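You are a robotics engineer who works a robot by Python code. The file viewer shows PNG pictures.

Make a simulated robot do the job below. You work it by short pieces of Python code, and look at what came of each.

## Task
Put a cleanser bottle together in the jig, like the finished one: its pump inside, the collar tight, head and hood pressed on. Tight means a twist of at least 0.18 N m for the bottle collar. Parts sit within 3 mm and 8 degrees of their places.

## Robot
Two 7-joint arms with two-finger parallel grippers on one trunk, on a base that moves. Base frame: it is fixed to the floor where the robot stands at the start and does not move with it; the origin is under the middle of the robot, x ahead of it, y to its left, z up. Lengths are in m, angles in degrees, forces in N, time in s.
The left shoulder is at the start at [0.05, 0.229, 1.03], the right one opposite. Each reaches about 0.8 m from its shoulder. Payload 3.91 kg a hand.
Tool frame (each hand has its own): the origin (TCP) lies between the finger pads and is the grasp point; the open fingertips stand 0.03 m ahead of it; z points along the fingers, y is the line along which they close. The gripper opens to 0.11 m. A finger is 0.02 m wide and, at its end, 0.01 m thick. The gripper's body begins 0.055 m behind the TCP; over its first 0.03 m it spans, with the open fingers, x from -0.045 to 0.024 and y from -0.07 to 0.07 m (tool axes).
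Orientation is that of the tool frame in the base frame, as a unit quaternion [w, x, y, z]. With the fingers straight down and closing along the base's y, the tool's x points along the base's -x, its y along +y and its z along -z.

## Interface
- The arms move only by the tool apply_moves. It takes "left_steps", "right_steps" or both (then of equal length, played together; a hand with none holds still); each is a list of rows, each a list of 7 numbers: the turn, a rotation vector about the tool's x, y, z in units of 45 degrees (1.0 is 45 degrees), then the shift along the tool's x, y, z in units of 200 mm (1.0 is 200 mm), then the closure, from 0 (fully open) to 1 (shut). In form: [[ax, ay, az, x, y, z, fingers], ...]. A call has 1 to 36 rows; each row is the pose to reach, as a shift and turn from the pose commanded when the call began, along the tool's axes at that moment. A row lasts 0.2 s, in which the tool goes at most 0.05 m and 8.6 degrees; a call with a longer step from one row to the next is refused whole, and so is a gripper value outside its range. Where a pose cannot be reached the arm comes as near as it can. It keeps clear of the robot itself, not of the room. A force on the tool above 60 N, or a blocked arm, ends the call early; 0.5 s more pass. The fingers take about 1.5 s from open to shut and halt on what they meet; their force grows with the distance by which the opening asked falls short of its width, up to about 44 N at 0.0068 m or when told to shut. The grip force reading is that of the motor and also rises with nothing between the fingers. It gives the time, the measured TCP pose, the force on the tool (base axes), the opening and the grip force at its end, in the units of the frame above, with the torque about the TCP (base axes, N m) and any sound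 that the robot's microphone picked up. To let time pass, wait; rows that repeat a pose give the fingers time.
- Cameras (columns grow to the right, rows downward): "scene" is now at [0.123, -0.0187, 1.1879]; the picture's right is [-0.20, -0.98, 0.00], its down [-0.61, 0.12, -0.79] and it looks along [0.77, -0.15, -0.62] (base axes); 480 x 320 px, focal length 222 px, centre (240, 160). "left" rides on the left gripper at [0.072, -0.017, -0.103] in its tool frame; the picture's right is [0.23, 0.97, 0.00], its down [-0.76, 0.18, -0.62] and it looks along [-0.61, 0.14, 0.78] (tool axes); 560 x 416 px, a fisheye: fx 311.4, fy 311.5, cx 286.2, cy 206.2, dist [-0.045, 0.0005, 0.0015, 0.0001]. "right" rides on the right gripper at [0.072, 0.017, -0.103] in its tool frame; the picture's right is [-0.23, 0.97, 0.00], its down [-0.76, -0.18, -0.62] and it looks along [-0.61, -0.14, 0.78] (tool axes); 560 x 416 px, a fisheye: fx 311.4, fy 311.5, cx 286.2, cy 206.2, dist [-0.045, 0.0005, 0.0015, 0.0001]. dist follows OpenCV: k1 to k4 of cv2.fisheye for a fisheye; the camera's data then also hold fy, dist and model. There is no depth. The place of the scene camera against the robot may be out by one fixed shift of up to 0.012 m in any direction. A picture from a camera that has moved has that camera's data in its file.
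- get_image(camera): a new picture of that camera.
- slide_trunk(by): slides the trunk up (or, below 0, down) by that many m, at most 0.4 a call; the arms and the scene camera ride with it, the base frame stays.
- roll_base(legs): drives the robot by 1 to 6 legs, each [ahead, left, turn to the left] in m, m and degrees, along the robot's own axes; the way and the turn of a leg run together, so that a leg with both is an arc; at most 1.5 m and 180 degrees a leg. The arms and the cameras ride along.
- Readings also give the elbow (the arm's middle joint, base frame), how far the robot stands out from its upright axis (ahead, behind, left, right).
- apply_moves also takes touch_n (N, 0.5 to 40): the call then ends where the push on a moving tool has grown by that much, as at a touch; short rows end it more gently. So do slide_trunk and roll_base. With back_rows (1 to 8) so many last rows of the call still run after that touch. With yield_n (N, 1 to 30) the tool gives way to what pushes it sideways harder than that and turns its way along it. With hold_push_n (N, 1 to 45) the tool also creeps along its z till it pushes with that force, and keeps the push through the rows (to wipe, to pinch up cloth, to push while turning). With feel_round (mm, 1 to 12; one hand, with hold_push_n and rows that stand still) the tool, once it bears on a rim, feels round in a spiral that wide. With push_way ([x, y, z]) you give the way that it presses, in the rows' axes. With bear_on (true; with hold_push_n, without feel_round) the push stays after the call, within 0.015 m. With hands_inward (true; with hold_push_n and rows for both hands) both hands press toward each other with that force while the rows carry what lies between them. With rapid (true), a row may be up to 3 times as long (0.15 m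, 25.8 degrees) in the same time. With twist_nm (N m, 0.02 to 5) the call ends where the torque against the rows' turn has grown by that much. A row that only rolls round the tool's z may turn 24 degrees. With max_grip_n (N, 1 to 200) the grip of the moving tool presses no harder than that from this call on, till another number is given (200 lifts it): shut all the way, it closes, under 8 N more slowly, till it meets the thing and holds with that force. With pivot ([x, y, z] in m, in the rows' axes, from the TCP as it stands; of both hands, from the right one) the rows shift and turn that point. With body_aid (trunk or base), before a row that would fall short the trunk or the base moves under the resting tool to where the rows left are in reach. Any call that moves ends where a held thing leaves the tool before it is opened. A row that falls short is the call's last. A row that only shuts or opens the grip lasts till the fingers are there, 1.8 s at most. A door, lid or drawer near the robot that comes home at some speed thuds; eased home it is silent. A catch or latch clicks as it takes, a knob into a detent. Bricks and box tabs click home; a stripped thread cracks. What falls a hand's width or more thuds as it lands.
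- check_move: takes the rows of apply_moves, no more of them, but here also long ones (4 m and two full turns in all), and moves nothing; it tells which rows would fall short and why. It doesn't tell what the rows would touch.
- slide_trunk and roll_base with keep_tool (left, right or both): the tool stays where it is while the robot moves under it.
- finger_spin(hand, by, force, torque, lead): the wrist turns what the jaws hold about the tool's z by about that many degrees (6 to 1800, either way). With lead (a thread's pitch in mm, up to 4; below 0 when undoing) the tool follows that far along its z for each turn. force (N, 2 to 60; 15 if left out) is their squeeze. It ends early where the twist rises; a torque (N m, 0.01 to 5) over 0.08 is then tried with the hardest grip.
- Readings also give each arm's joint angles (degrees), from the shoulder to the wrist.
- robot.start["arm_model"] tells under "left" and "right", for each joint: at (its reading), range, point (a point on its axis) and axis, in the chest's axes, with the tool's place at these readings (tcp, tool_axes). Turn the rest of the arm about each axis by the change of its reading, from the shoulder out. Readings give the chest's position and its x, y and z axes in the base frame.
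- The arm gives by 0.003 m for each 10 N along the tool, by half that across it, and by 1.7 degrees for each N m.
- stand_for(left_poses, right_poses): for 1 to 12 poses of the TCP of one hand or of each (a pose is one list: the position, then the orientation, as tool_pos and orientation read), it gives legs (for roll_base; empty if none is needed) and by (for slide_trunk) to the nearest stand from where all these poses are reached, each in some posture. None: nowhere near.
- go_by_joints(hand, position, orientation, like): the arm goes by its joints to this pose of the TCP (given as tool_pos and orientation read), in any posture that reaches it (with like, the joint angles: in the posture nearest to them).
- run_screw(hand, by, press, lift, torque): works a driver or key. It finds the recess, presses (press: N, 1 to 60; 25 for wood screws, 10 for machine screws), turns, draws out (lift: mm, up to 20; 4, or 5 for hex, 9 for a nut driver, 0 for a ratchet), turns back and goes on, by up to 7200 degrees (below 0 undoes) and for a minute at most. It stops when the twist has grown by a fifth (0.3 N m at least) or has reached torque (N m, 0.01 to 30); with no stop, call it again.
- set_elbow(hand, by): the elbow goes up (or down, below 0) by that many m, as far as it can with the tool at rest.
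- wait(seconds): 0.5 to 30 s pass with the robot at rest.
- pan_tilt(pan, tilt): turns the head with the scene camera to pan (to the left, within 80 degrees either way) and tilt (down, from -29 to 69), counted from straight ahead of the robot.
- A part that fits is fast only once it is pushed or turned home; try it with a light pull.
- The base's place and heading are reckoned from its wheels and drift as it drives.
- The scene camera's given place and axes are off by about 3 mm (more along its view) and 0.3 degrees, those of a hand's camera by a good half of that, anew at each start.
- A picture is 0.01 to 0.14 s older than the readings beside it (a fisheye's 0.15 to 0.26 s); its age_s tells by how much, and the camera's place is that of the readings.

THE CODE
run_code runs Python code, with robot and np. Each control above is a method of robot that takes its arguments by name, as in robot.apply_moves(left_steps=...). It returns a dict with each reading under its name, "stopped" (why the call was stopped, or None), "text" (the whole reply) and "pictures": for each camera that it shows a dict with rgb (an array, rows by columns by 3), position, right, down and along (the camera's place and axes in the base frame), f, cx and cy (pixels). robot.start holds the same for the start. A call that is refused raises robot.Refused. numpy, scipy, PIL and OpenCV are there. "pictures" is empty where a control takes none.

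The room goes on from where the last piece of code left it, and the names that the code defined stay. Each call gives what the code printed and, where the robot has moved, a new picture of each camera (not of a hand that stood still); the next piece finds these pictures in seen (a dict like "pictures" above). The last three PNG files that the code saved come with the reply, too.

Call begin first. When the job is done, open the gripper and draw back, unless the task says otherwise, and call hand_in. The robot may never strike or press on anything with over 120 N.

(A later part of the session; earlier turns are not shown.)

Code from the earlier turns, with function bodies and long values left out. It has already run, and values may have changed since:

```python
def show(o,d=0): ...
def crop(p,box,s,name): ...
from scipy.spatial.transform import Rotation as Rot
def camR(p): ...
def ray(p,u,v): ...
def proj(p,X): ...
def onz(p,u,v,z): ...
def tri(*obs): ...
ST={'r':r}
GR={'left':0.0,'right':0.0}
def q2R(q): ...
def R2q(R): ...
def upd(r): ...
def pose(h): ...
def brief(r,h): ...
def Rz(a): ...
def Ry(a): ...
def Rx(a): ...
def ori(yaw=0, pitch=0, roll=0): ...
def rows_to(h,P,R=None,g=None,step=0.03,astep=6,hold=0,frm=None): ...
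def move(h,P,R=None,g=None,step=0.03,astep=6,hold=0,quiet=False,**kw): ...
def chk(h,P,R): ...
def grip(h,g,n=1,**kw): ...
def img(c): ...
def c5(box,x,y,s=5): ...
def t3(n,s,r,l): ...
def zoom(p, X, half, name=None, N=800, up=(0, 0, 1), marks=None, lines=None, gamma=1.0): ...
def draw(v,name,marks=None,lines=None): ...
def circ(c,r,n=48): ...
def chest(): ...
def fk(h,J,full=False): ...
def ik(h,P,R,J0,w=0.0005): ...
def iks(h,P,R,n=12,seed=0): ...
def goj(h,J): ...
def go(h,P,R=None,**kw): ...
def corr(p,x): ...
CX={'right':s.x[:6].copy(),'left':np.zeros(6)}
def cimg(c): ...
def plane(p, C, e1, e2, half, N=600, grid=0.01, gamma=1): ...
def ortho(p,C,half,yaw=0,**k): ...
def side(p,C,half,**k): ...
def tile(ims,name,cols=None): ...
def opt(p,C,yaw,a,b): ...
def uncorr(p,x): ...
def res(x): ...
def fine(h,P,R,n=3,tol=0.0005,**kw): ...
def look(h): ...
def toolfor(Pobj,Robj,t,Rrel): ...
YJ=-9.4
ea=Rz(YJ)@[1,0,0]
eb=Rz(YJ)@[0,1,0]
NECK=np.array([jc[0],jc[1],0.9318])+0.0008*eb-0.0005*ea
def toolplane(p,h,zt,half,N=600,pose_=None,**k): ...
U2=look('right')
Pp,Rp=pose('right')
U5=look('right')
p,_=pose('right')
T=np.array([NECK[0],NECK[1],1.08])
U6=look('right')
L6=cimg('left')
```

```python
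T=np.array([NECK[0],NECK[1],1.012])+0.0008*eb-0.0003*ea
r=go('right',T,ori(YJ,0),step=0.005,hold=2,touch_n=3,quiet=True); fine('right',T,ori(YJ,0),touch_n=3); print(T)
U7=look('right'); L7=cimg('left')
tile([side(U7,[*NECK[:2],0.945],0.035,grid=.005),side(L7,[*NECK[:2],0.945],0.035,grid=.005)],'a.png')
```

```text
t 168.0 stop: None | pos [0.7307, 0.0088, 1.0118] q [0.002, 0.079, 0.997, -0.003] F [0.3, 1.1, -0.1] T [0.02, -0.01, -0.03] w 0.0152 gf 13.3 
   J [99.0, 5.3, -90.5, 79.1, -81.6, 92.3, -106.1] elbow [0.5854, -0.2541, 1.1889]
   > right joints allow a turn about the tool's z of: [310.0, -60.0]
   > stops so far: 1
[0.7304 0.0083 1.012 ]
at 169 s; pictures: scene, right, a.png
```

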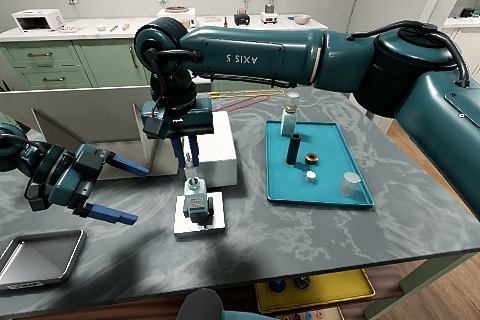

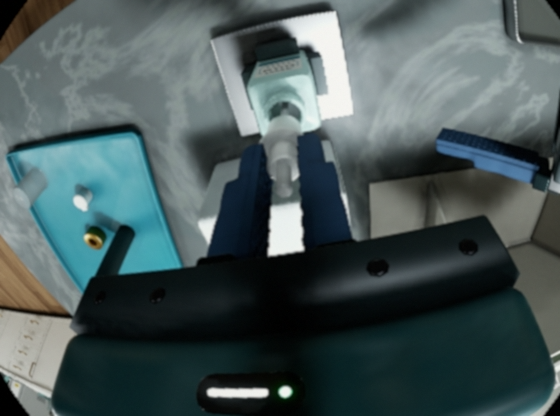

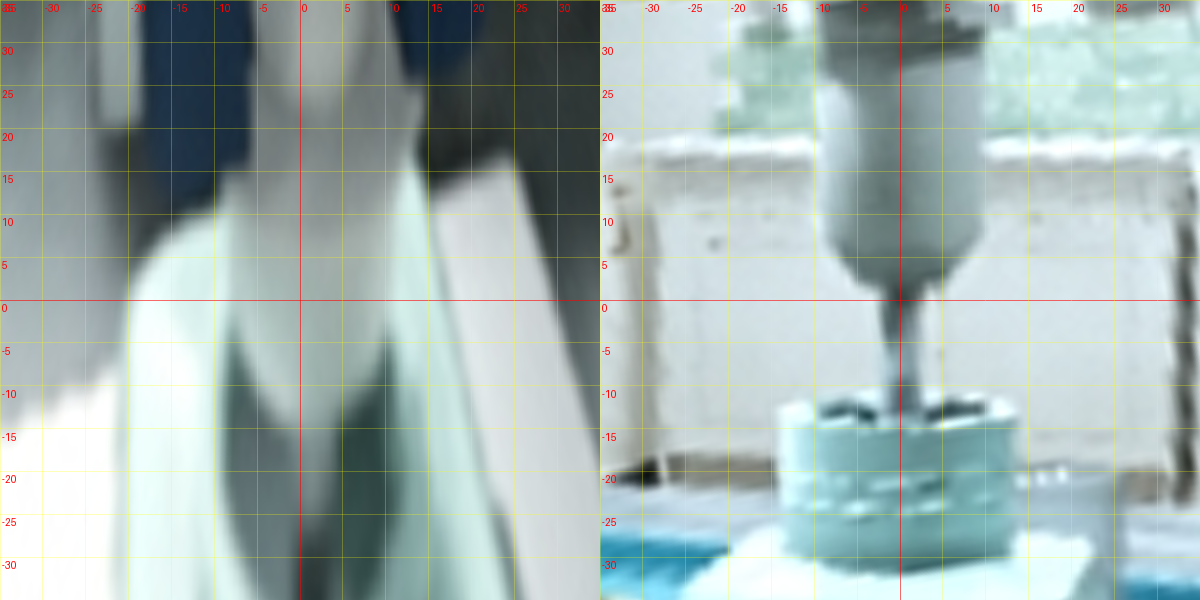

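```python
p,_=pose('right')
r=go('right',[p[0],p[1]-0.0002,0.963],ori(YJ,0),step=0.002,touch_n=3)
U8=look('right'); L8=cimg('left'); brief(ST['r'],'right')
tile([side(U8,[*NECK[:2],0.935],0.035,grid=.005),side(L8,[*NECK[:2],0.935],0.035,grid=.005)],'a.png')
```

```text
t 174.0 stop: stopped in row 25 (right hand): the force on the tool changed by as much as was asked; the commanded pose now lies on the row's line, as far along as the tool got | pos [0.7297, 0.0079, 0.9675] q [0.002, 0.083, 0.997, 0.001] F [-0.4, 0.4, 1.0] T [-0.02, 0.02, -0.02] w 0.0152 gf 12.6 
   J [94.9, 5.7, -93.1, 80.5, -85.0, 88.0, -105.0] elbow [0.5855, -0.2548, 1.1655]
   > right joints allow a turn about the tool's z of: [280.0, -60.0]
   > stops so far: 1
   > stopped in row 25 (right hand): the force on the tool changed by as much as was asked; the commanded pose now lies on the row's line, as far along as the tool got
t 174.5 stop: None | pos [0.7308, 0.0068, 0.9668] q [0.002, 0.083, 0.997, 0.001] F [-0.9, 0.4, 0.2] T [0.0, -0.02, 0.02] w 0.0152 gf 12.8 
   J [94.9, 5.7, -93.1, 80.3, -85.0, 88.0, -105.2] elbow [0.5855, -0.2548, 1.1655]
   > stops so far: 1
at 175 s; pictures: scene, right, a.png
```

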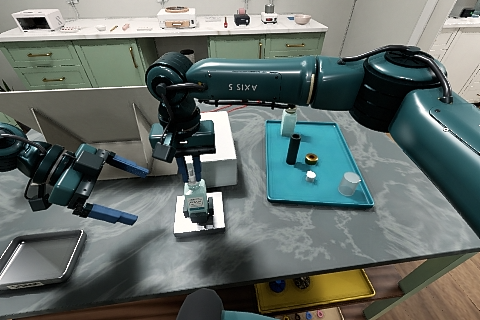

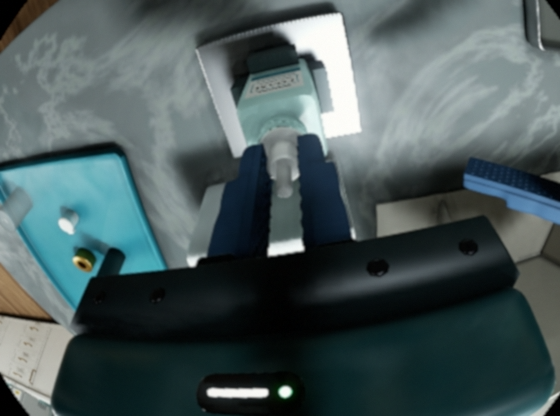

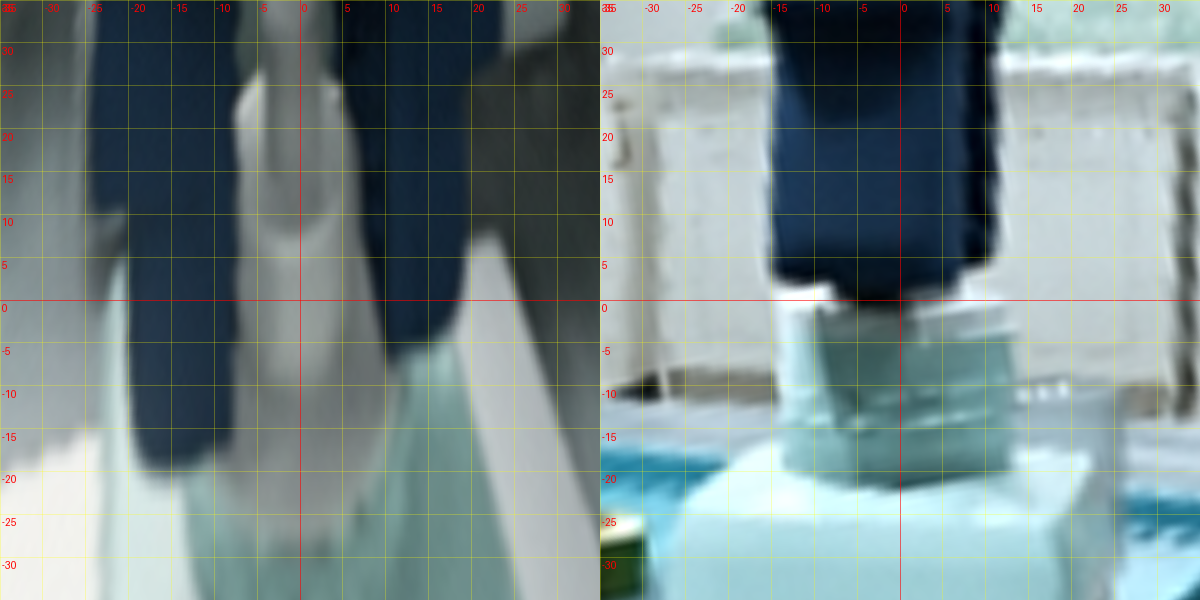

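```python
grip('right',0.6,n=2)
p,R0=pose('right')
r=go('right',p+[0,0,0.055],R0,step=0.01,hold=2)
U9=look('right'); L9=cimg('left')
tile([ortho(U9,[*NECK[:2],0.935],0.03,yaw=YJ,grid=.005),side(L9,[*NECK[:2],0.945],0.035,grid=.005)],'a.png')
CO=np.array([0.8306,-0.3687]); YC=-60
r=go('right',[0.74,-0.15,1.02],ori(-30,0),quiet=True,g=0.4)
r=go('right',[*CO,0.97],ori(YC,0),hold=2)
K1=look('right')
tile([ortho(K1,[*CO,0.826],0.08,yaw=YC,N=700),ortho(K1,[*CO,0.826],0.03,yaw=YC,N=700,grid=.005)],'b.png')
```

```text
t 175.5 stop: None | pos [0.7307, 0.0068, 0.9667] q [0.002, 0.083, 0.997, 0.001] F [0.0, 0.8, -1.0] T [-0.01, -0.04, -0.01] w 0.0443 gf 0.1 
   J [94.9, 5.7, -93.1, 80.3, -85.0, 88.0, -105.2] elbow [0.5855, -0.2548, 1.1655]
   > right joints allow a turn about the tool's z of: [280.0, -60.0]
   > stops so far: 1
t 177.2 stop: None | pos [0.7305, 0.0071, 1.0224] q [0.002, 0.083, 0.997, 0.001] F [-0.9, 0.1, 0.9] T [-0.02, -0.01, -0.02] w 0.0443 gf 0.1 
   J [99.6, 5.5, -89.4, 79.0, -81.1, 93.0, -105.8] elbow [0.5827, -0.2561, 1.1925]
   > right joints allow a turn about the tool's z of: [310.0, -60.0]
   > stops so far: 1
t 181.9 stop: None | pos [0.8299, -0.3685, 0.9725] q [0.001, 0.5, 0.866, 0.0] F [0.2, -0.4, 0.0] T [0.02, 0.01, 0.02] w 0.0661 gf 0.2 
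   J [94.4, 31.8, -94.5, 48.0, -85.8, 90.8, -113.1] elbow [0.5287, -0.3861, 1.1573]
   > right joints allow a turn about the tool's z of: [280.0, -60.0]
   > stops so far: 1
at 182 s; pictures: scene, right, a.png, b.png
```

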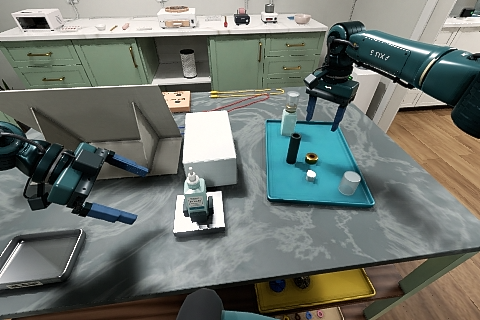

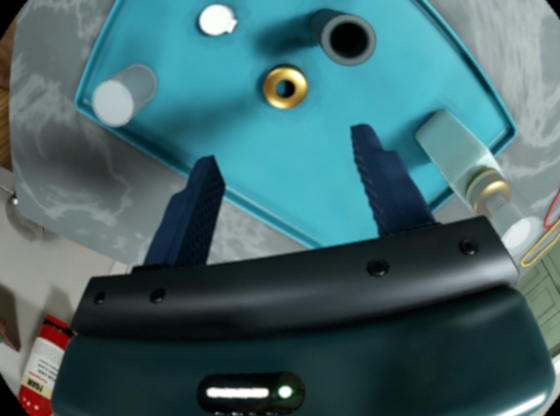

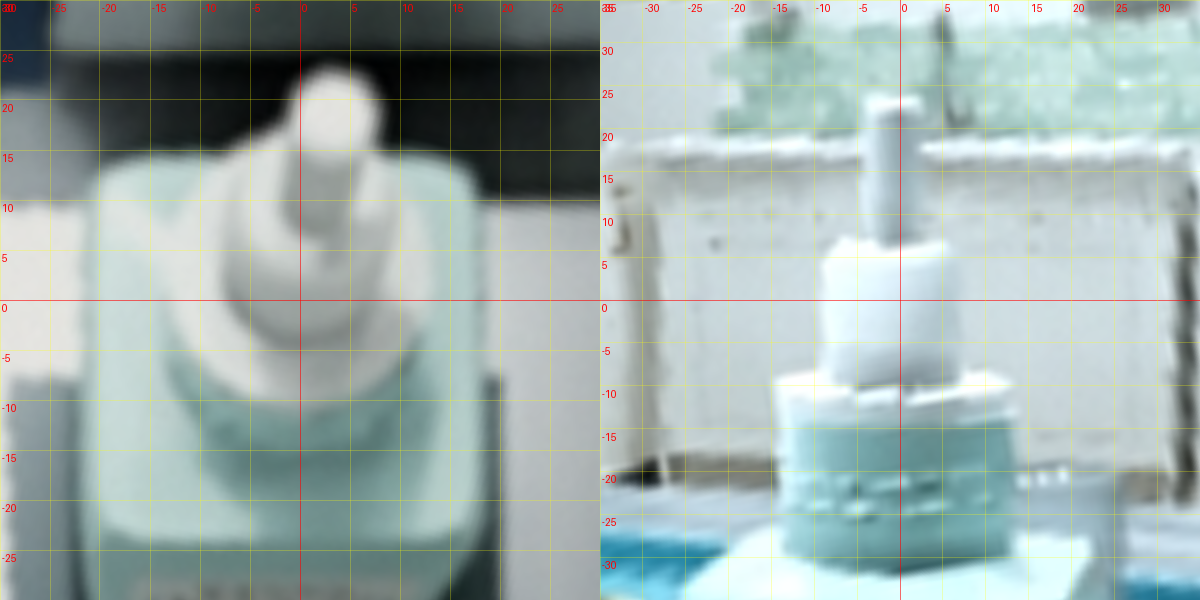

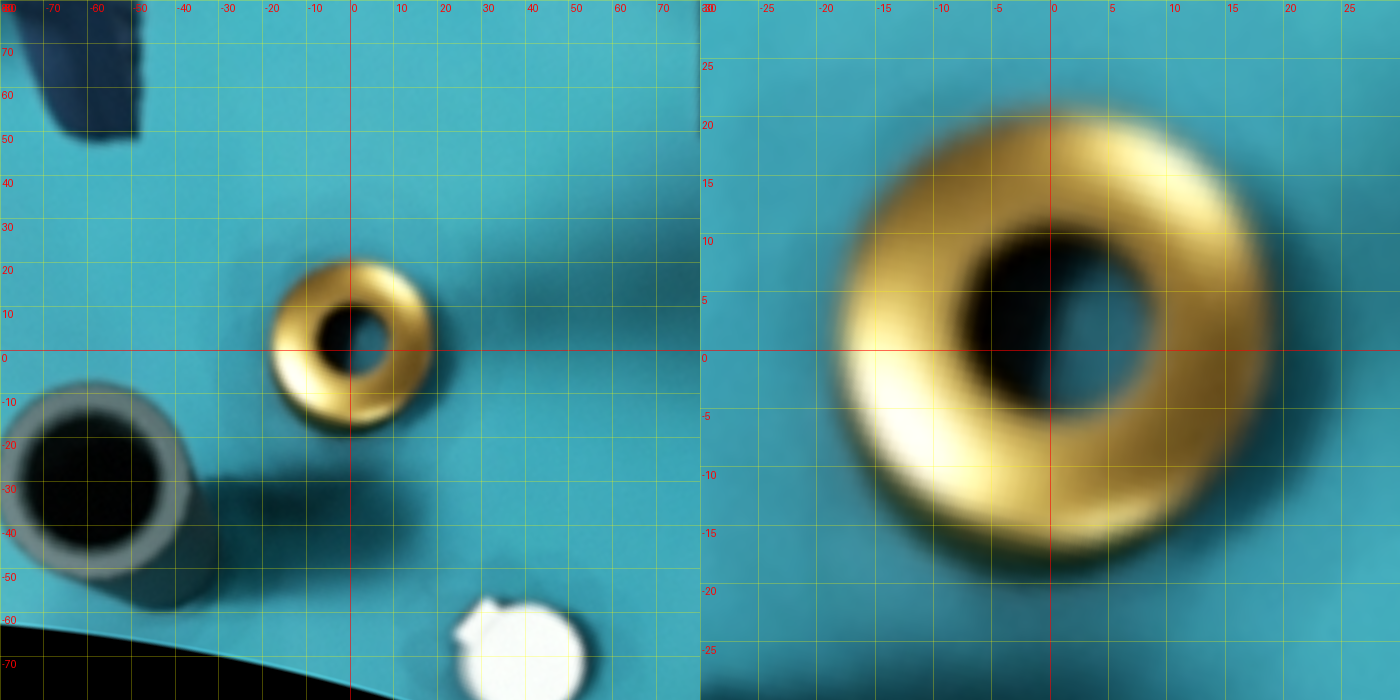

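```python
YC=-125
CO=CO+(0.002*(Rz(-60)@[1,0,0])+0.0005*(Rz(-60)@[0,-1,0]))[:2]
r=go('right',[*CO,0.955],ori(YC,0),g=0.45,quiet=True)
T=np.array([*CO,0.885])
r=go('right',T,ori(YC,0),step=0.01,hold=2,touch_n=4,quiet=True); fine('right',T,ori(YC,0),touch_n=4); print(T)
K2=look('right'); p,_=pose('right')
tile([toolplane(K2,'right',p[2]-0.826,0.03,grid=.005),ortho(K2,[*CO,0.826],0.03,yaw=YC,grid=.005)],'a.png')
```

```text
t 190.7 stop: None | pos [0.8308, -0.3708, 0.8844] q [-0.001, 0.888, 0.459, 0.003] F [0.2, -0.4, -0.5] T [-0.03, -0.01, -0.03] w 0.0605 gf 0.1 
   J [85.8, 30.8, -95.3, 45.5, -87.2, 81.9, -49.1] elbow [0.532, -0.3785, 1.117]
   > right joints allow a turn about the tool's z of: [220.0, -120.0]
   > stops so far: 1
[ 0.8312 -0.3707  0.885 ]
at 191 s; pictures: scene, right, a.png
```

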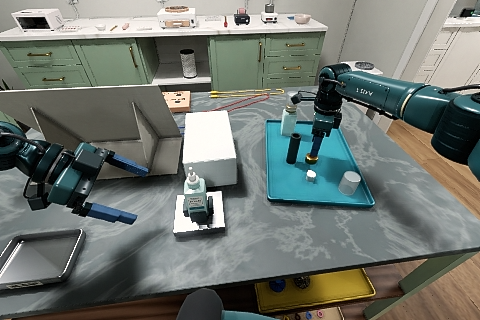

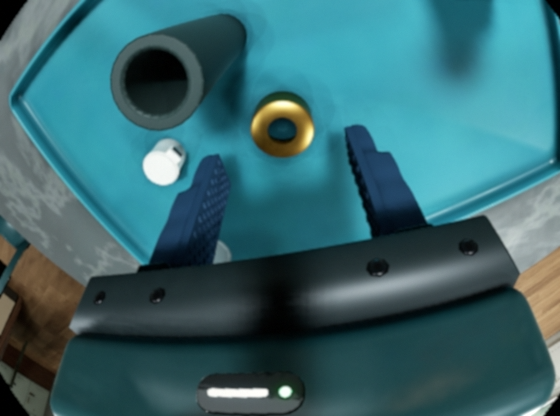

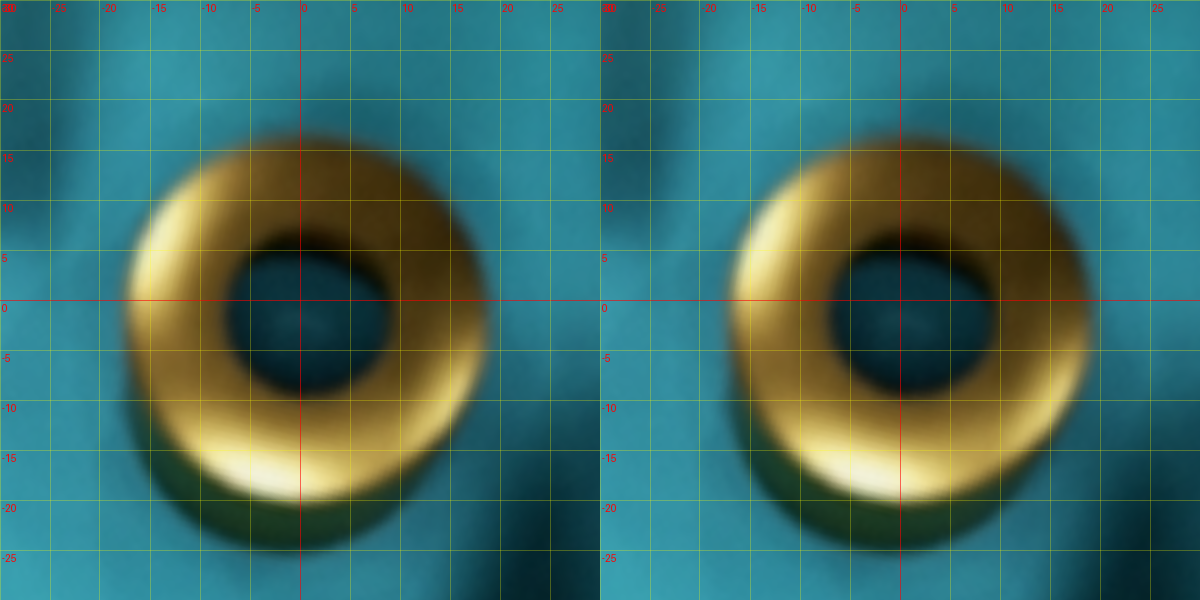

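```python
X,e=tri(opt(K1,[0.8306,-0.3687,0.826],-60,0.5,2.4),opt(K2,[*CO,0.826],YC,0.9,-1.2)); print(X,e)
CO2=CO+(-0.0008*(Rz(YC)@[1,0,0])+0.0007*(Rz(YC)@[0,-1,0]))[:2]
T=np.array([*CO2,0.8415])
r=go('right',T,ori(YC,0),step=0.005,hold=2,touch_n=3,quiet=True); fine('right',T,ori(YC,0),touch_n=3); print(T)
K3=look('right'); p,_=pose('right')
tile([toolplane(K3,'right',p[2]-0.826,0.035,grid=.005),toolplane(K3,'right',p[2]-0.806,0.035,grid=.005)],'a.png')
```

```text
[ 0.8313 -0.3699  0.8267] [0.0009, 0.0009]
t 196.1 stop: None | pos [0.8293, -0.3706, 0.8418] q [-0.002, 0.887, 0.462, 0.003] F [0.4, -0.3, -0.2] T [-0.02, 0.03, -0.01] w 0.0605 gf 0.0 
   J [81.5, 29.1, -95.4, 42.4, -87.6, 77.8, -50.8] elbow [0.535, -0.3704, 1.0934]
   > right joints allow a turn about the tool's z of: [220.0, -120.0]
   > stops so far: 1
[ 0.8311 -0.3696  0.8415]
at 197 s; pictures: scene, right, a.png
```

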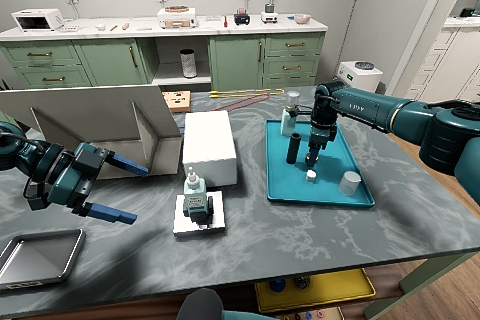

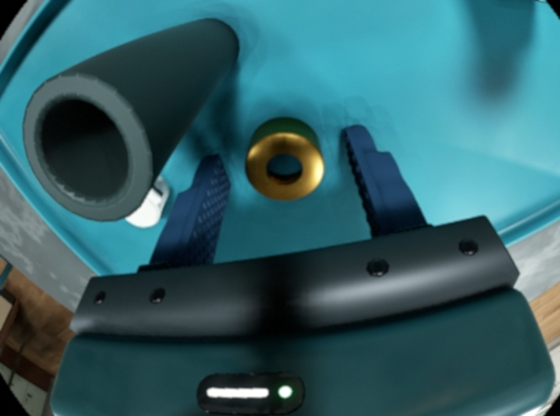

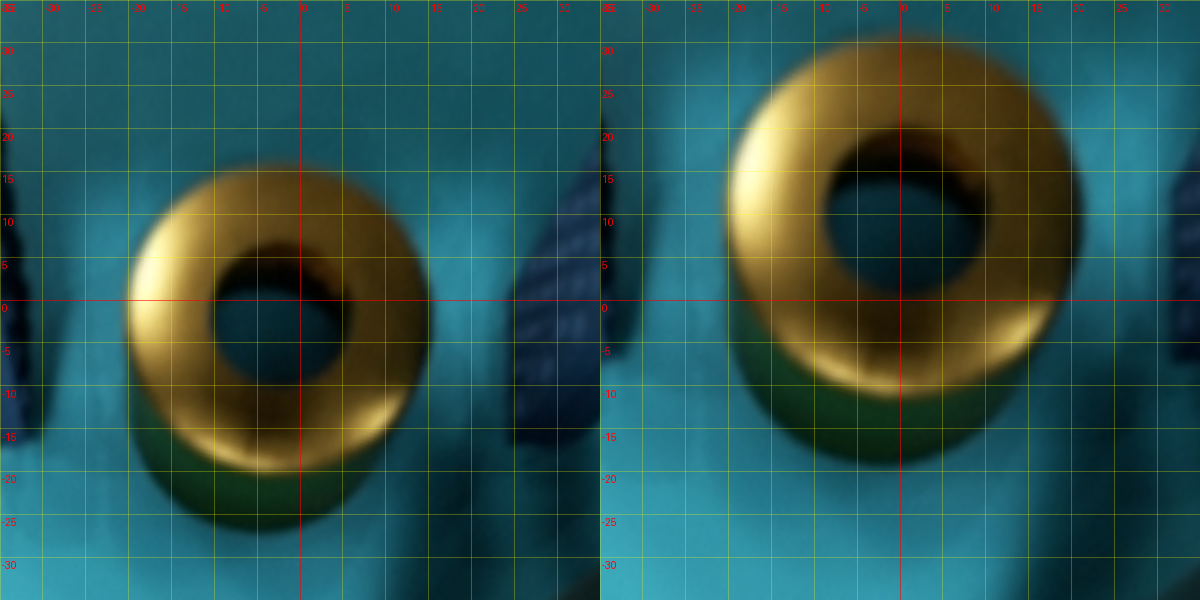

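```python
p,R0=pose('right')
T=p+R0@[0.0011,0.002,0]; T[2]=0.8415
r=move('right',T,ori(YC,0),hold=3); print(T)
K4=look('right'); p,_=pose('right'); print(p)
tile([toolplane(K4,'right',p[2]-0.826,0.035,grid=.005),toolplane(K4,'right',p[2]-0.806,0.035,grid=.005)],'a.png')
```

```text
t 197.5 stop: None | pos [0.832, -0.37, 0.8418] q [0.001, 0.887, 0.463, -0.001] F [-0.3, -0.9, 0.5] T [-0.01, -0.02, -0.02] w 0.0605 gf 0.1 
   J [81.5, 28.3, -95.6, 41.1, -87.8, 78.0, -51.2] elbow [0.5369, -0.3698, 1.0943]
   > right joints allow a turn about the tool's z of: [220.0, -120.0]
   > stops so far: 1
[ 0.8316 -0.3708  0.8415]
[ 0.832  -0.3701  0.8418]
at 198 s; pictures: scene, a.png
```

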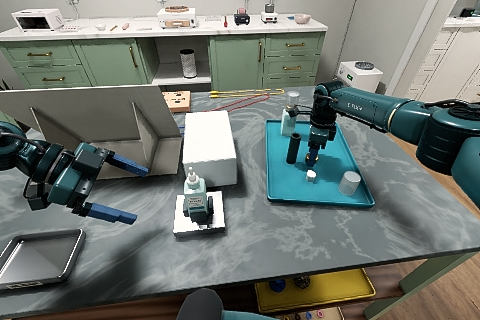

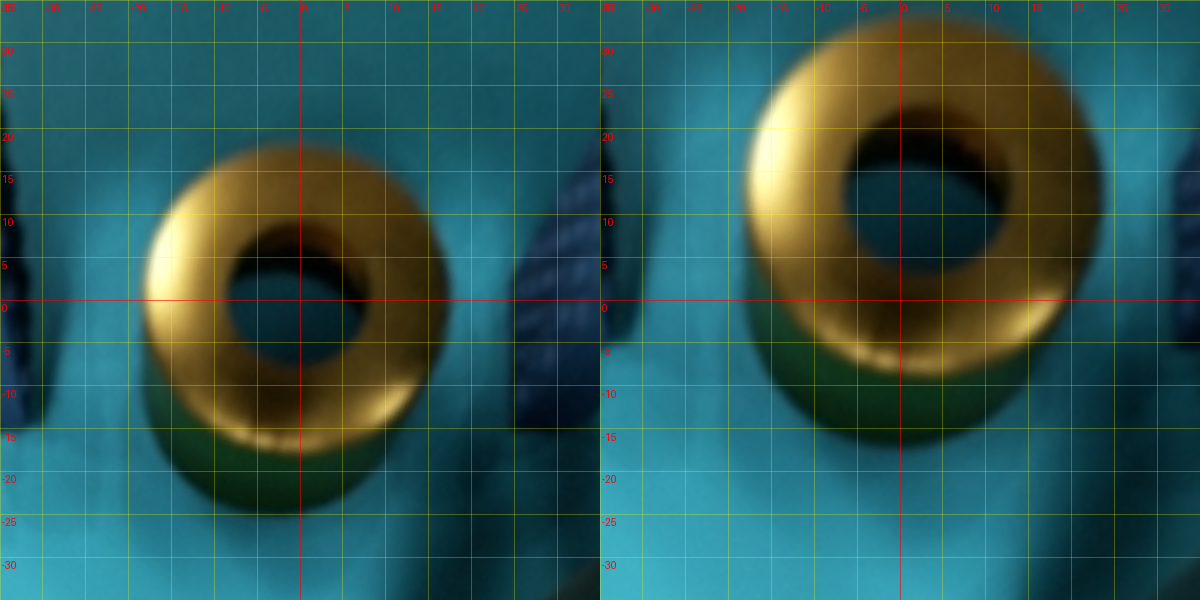

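```python
def camtool(p,h):
    P,R_=pose(h); return R_.T@(np.array(p['position'])-P),R_.T@camR(p)
raw=img('right'); print(camtool(raw,'right'))
NOM={}
for h,sg in (('right',1),('left',-1)):
    al=np.array([-0.072,-0.017*sg,0.103]); 
    p0=robot.start['pictures'][h]; P0=np.array(robot.start[h+'_tool_pos']); R0=q2R(robot.start[h+'_orientation'])
    print(h,R0.T@(p0['position']-P0),R0.T@camR(p0))
    a=np.array([-0.607,-0.1418*sg,0.782]); a/=np.linalg.norm(a); rt=np.cross([0,0,1],a); rt/=np.linalg.norm(rt); 
    if rt[1]<0: rt=-rt
    NOM[h]=(np.array([0.0724,0.017*sg,-0.1025]),np.array([rt,np.cross(a,rt),a]).T)
    print(NOM[h])
def intool(p,h):
    q=dict(p); q['position']=NOM[h][0]; q['right'],q['down'],q['along']=NOM[h][1].T; return corr(q,CX[h])
def tp(p,zt,half,h='right',**k): return plane(intool(p,h),[0,0,zt],[0,-1,0],[-1,0,0],half,**k)
tile([tp(K3,0.0158,0.035,grid=.005,N=500),tp(K4,0.0158,0.035,grid=.005,N=500),tp(K4,0.03,0.035,grid=.005,N=500)],'a.png')
```

```text
(array([ 0.0724,  0.0188, -0.1033]), array([[-0.2271, -0.7616, -0.607 ],
       [ 0.9738, -0.1779, -0.1412],
       [-0.0005, -0.6232,  0.7821]]))
right [ 0.0732  0.0182 -0.1016] [[-0.2259 -0.7622 -0.6065]
 [ 0.9742 -0.1763 -0.1413]
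 [ 0.0008 -0.6228  0.7823]]
(array([ 0.0724,  0.017 , -0.1025]), array([[-0.2275, -0.7615, -0.607 ],
       [ 0.9738, -0.1779, -0.1418],
       [-0.    , -0.6233,  0.782 ]]))
left [ 0.0722 -0.0177 -0.1026] [[ 0.2283 -0.7609 -0.6074]
 [ 0.9736  0.1786  0.1421]
 [ 0.0003 -0.6238  0.7815]]
(array([ 0.0724, -0.017 , -0.1025]), array([[ 0.2275, -0.7615, -0.607 ],
       [ 0.9738,  0.1779,  0.1418],
       [-0.    , -0.6233,  0.782 ]]))
at 198 s; pictures: a.png
```

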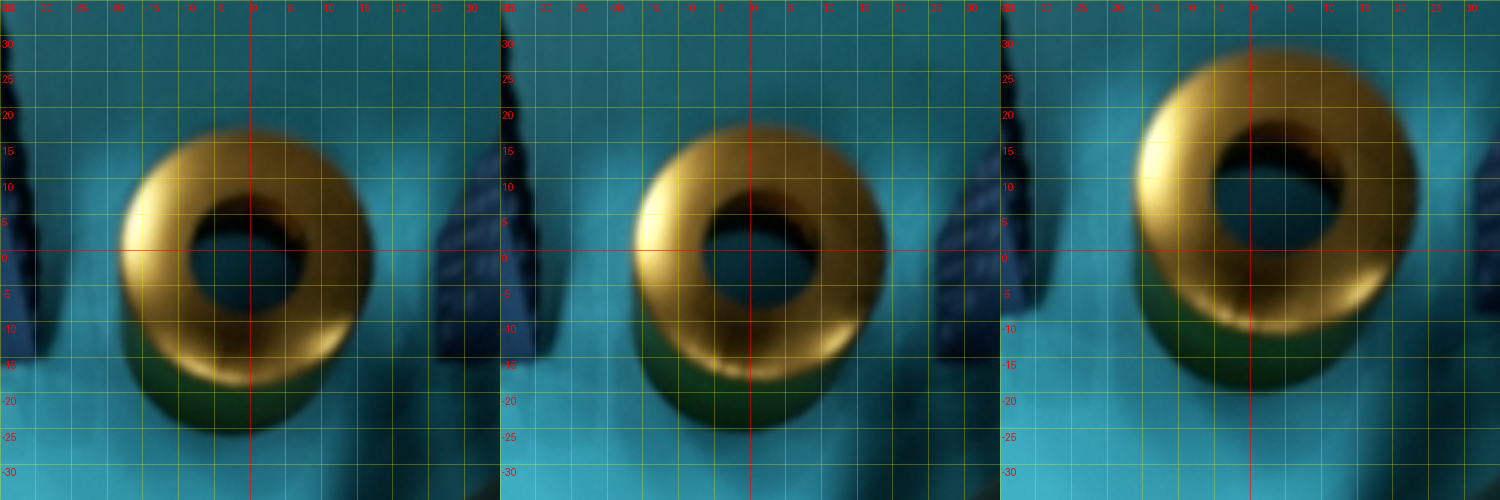

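```python
def rel(h,d,rot=(0,0,0),step=0.01,astep=6,hold=2,g=None,quiet=False,tool=False,**kw):
    p0,R0=pose(h); d=np.array(d,float)
    if not tool:
        Rs=SN.get(h); 
        if Rs is not None and Rot.from_matrix(Rs.T@R0).magnitude()<0.02: R0=Rs
        d=R0.T@d
    rv=np.array(rot,float); g=GR[h] if g is None else g
    n=int(max(1,np.ceil(np.linalg.norm(d)/step-1e-9),np.ceil(np.linalg.norm(rv)/astep-1e-9)))
    rows=[[*(rv*i/n/45),*(d*i/n/0.2),g] for i in range(1,n+1)]; rows+=[rows[-1]]*hold
    assert len(rows)<=36,len(rows)
    r=upd(robot.apply_moves(**{h+'_steps':[[float(x) for x in q] for q in rows]},**kw)); GR[h]=g
    if not quiet or r['stopped']: brief(r,h)
    return r
SN={}
rel('right',[0.0,-0.0012,0],tool=True,quiet=True)
grip('right',1.0,n=2,max_grip_n=20)
K5=look('right')
rel('right',[0,0,-0.02],tool=True,step=0.005,touch_n=4)
K6=look('right')
tile([tp(U2,0.03,0.03,grid=.005,N=500,gamma=.6),tp(K5,0.0158,0.03,grid=.005,N=500),tp(K6,0.0158,0.03,grid=.005,N=500)],'a.png')
```

```text
t 200.7 stop: None | pos [0.8309, -0.3686, 0.8415] q [0.001, 0.887, 0.462, 0.0] F [0.2, 0.8, -0.9] T [0.01, 0.05, -0.02] w 0.0361 gf 16.5 
   J [81.6, 28.5, -95.6, 41.8, -87.9, 78.0, -50.8] elbow [0.5374, -0.3676, 1.0951]
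   > right joints allow a turn about the tool's z of: [220.0, -120.0]
   > stops so far: 1
t 202.6 stop: None | pos [0.8314, -0.3683, 0.8613] q [0.001, 0.887, 0.462, 0.0] F [1.3, -0.2, 0.7] T [-0.02, -0.04, -0.01] w 0.036 gf 22.0 
   J [84.4, 29.4, -98.1, 43.8, -85.7, 78.9, -49.9] elbow [0.5358, -0.3737, 1.1091]
   > right joints allow a turn about the tool's z of: [220.0, -120.0]
   > stops so far: 1
at 203 s; pictures: scene, right, a.png
```

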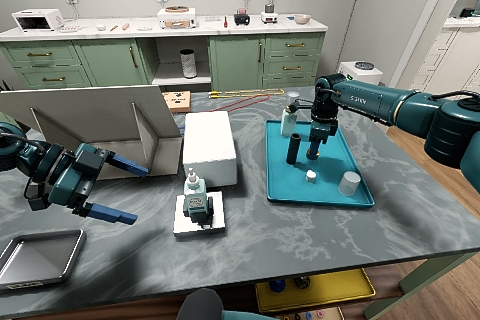

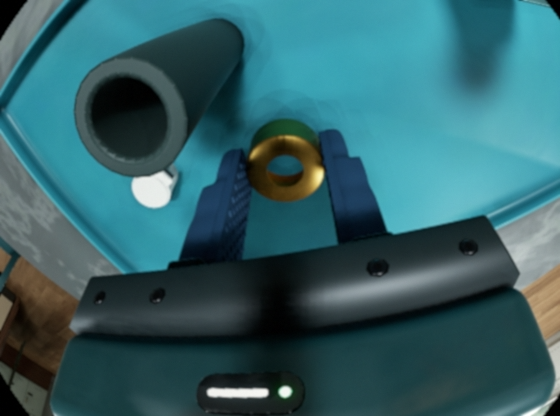

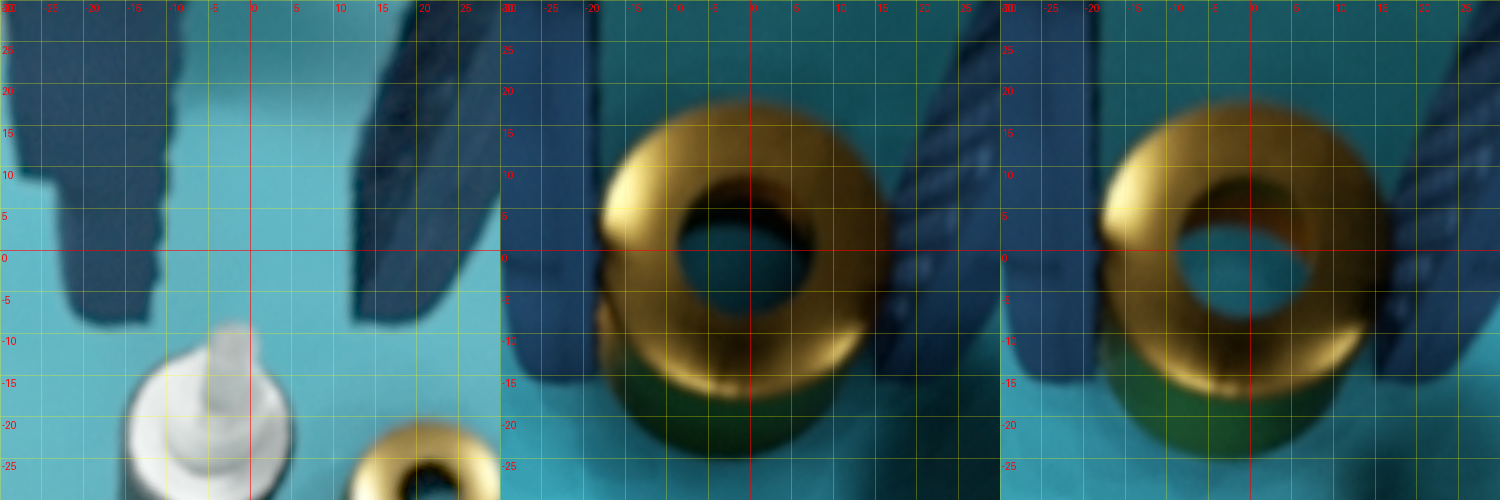

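```python
rel('right',[0,0,-0.10],tool=True,step=0.015,hold=0,quiet=True)
r=go('right',[0.80,-0.30,1.02],ori(-90,0),step=0.025,quiet=True)
r=go('right',[0.735,-0.1,1.025],ori(-20,0),step=0.025,quiet=True)
AX=NECK[:2]+0.0005*ea[:2]
T=np.array([*AX,1.012])
r=go('right',T+[0,0,0.01],ori(YJ,0),step=0.02,hold=2,quiet=True)
r=go('right',T,ori(YJ,0),step=0.01,hold=2); print(T)
K7=look('right'); L10=cimg('left')
tile([tp(K7,1.012-0.968,0.03,grid=.005),tp(K7,1.012-0.936,0.03,grid=.005),side(L10,[*NECK[:2],0.965],0.035,grid=.005)],'a.png')
```

```text
t 212.2 stop: None | pos [0.7324, 0.0071, 1.0122] q [0.0, 0.085, 0.996, -0.001] F [-0.4, -0.1, -0.3] T [0.03, 0.03, -0.02] w 0.036 gf 21.5 
   J [98.0, 5.2, -88.9, 78.3, -82.6, 93.5, -106.0] elbow [0.5853, -0.253, 1.1818]
   > right joints allow a turn about the tool's z of: [310.0, -60.0]
   > stops so far: 1
[0.7311 0.0074 1.012 ]
at 213 s; pictures: scene, right, a.png
```

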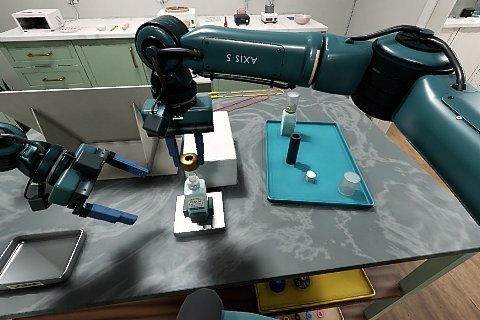

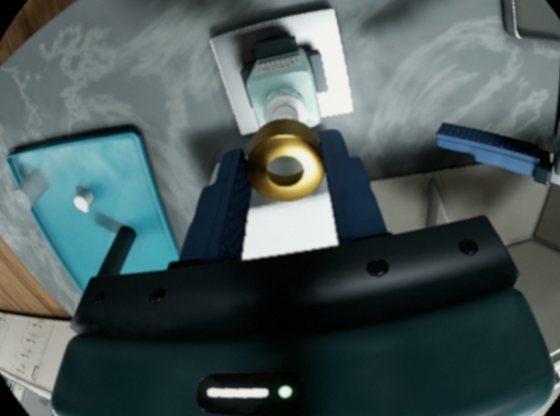

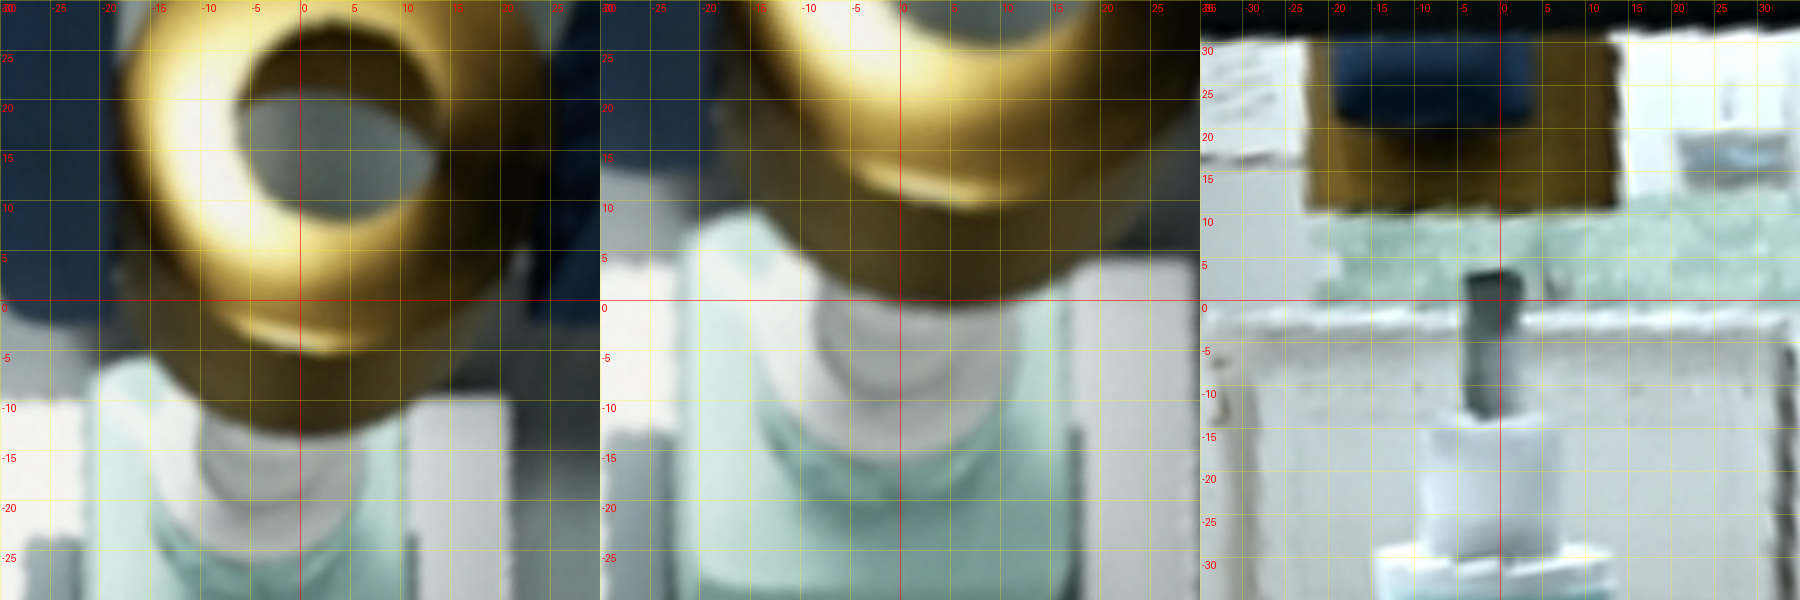

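```python
SN['right']=ori(YJ,0)
rel('right',-0.0032*ea+0.0008*eb,quiet=True)
rel('right',[0,0,-0.025],step=0.004,touch_n=3)
K8=look('right'); L11=cimg('left'); z=pose('right')[0][2]
tile([tp(K8,z-0.968,0.03,grid=.005),tp(K8,z-0.932,0.03,grid=.005),side(L11,[*NECK[:2],0.95],0.035,grid=.005)],'a.png')
```

```text
t 215.4 stop: None | pos [0.73, 0.0095, 0.9868] q [0.0, 0.085, 0.996, -0.001] F [-0.9, -0.6, -0.3] T [0.01, 0.0, 0.0] w 0.036 gf 21.0 
   J [95.8, 5.4, -90.4, 79.8, -84.4, 91.3, -105.0] elbow [0.5848, -0.2586, 1.1708]
   > right joints allow a turn about the tool's z of: [280.0, -60.0]
   > stops so far: 1
at 216 s; pictures: scene, right, a.png
```

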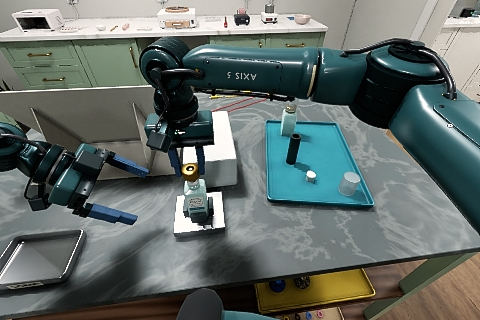

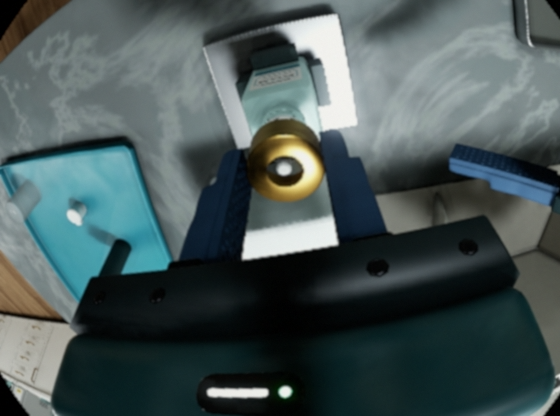

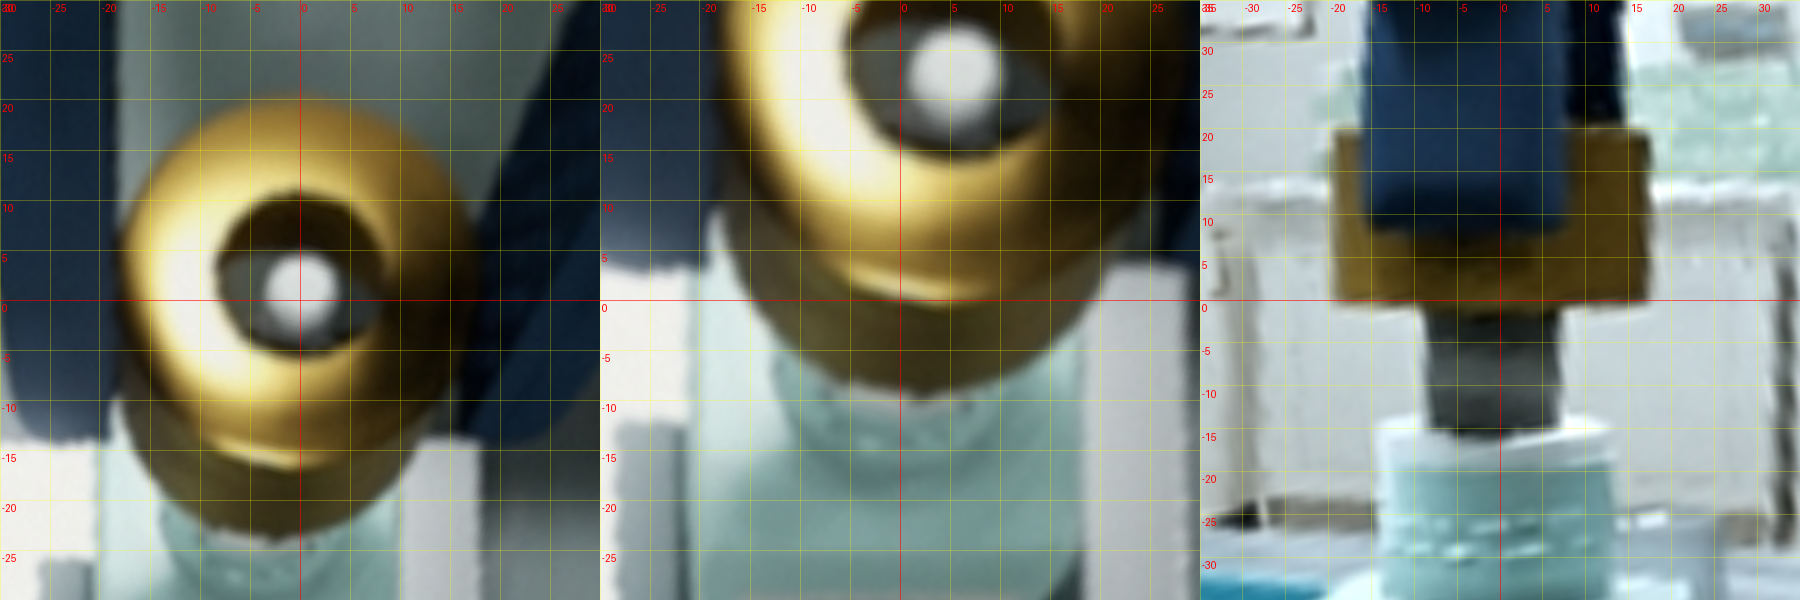

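```python
rel('right',-0.0003*eb+[0,0,-0.034],step=0.0012,touch_n=3,hold=0)
K9=look('right'); L12=cimg('left'); z=pose('right')[0][2]; brief(ST['r'],'right')
tile([tp(K9,0.0158,0.03,grid=.005),side(L12,[*NECK[:2],0.935],0.035,grid=.005)],'a.png')
```

```text
t 221.1 stop: stopped in row 24 (right hand): the force on the tool changed by as much as was asked; the commanded pose now lies on the row's line, as far along as the tool got | pos [0.7297, 0.0093, 0.9627] q [0.0, 0.085, 0.996, -0.001] F [0.4, -0.1, -0.5] T [-0.02, 0.02, -0.02] w 0.036 gf 21.1 
   J [93.6, 5.5, -92.0, 80.2, -86.3, 89.1, -104.8] elbow [0.587, -0.2566, 1.1531]
   > right joints allow a turn about the tool's z of: [280.0, -60.0]
   > stops so far: 1
   > stopped in row 24 (right hand): the force on the tool changed by as much as was asked; the commanded pose now lies on the row's line, as far along as the tool got
t 221.6 stop: None | pos [0.7297, 0.0093, 0.9627] q [0.0, 0.085, 0.996, -0.001] F [-0.3, 0.2, 0.5] T [-0.01, -0.01, 0.02] w 0.036 gf 21.2 
   J [93.5, 5.5, -92.0, 80.2, -86.3, 89.1, -104.8] elbow [0.587, -0.2566, 1.1531]
   > stops so far: 1
at 222 s; pictures: scene, right, a.png
```

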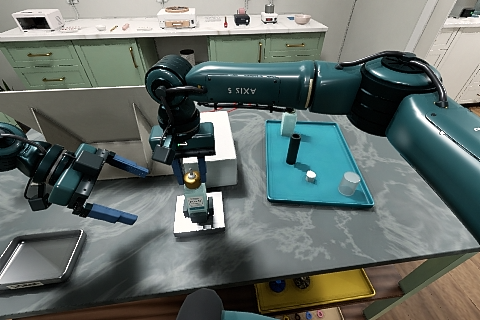

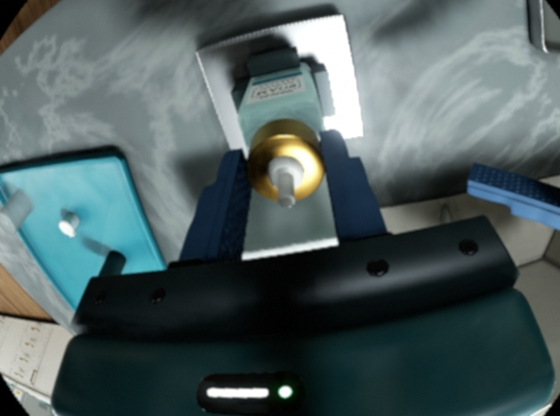

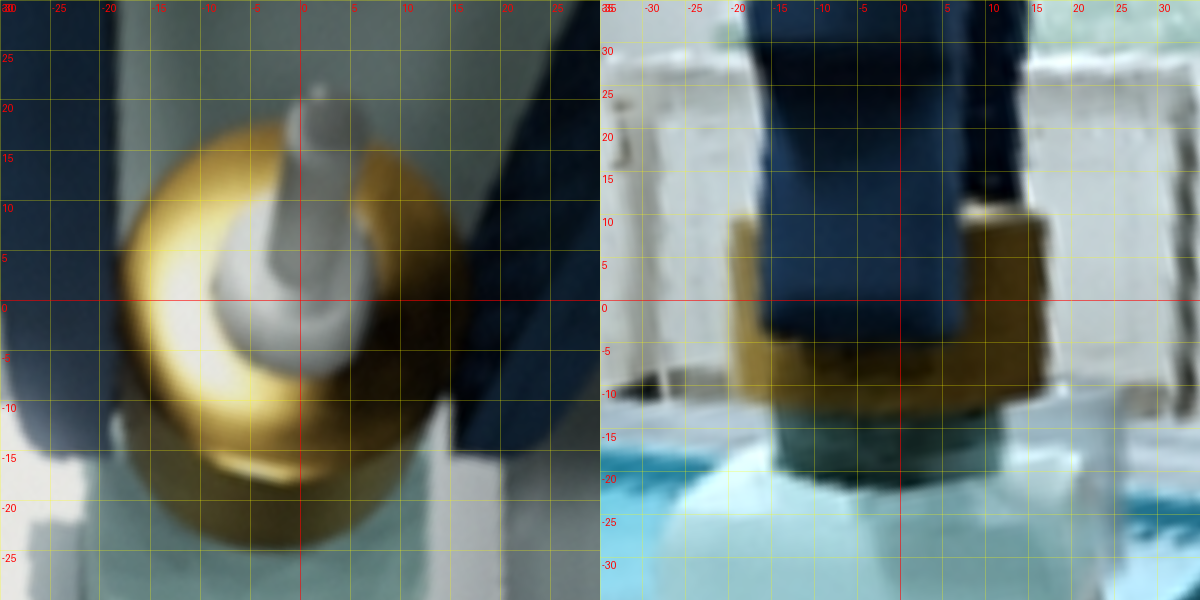

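```python
rel('right',-0.0006*ea,quiet=True)
r=rel('right',[0,0,0],rot=(0,0,130),astep=10,hold=1,tool=True,hold_push_n=4,twist_nm=0.12)
L13=cimg('left')
a=side(L13,[*NECK[:2],0.935],0.035,grid=.005)
if not r['stopped']:
    r=rel('right',[0,0,0],rot=(0,0,130),astep=10,hold=1,tool=True,hold_push_n=4,twist_nm=0.12)
L14=cimg('left')
tile([a,side(L14,[*NECK[:2],0.935],0.035,grid=.005)],'a.png')
```

```text
t 225.5 stop: None | pos [0.7294, 0.0082, 0.9625] q [0.002, 0.938, 0.346, 0.001] F [1.6, 0.1, 3.9] T [-0.04, -0.1, 0.02] w 0.036 gf 21.0 
   J [94.9, 5.5, -94.0, 80.3, -84.7, 87.5, 24.9] elbow [0.5874, -0.2547, 1.1662]
   > right joints allow a turn about the tool's z of: [150.0, -190.0]
   > stops so far: 1
t 228.5 stop: None | pos [0.7294, 0.0079, 0.9612] q [0.001, 0.71, -0.704, 0.0] F [2.2, -0.7, 4.6] T [0.0, -0.07, 0.02] w 0.036 gf 21.1 
   J [97.5, 5.3, -97.5, 80.4, -81.6, 84.7, 154.6] elbow [0.5872, -0.255, 1.1774]
   > right joints allow a turn about the tool's z of: [20.0, -320.0]
   > stops so far: 1
at 228 s; pictures: scene, right, a.png
```

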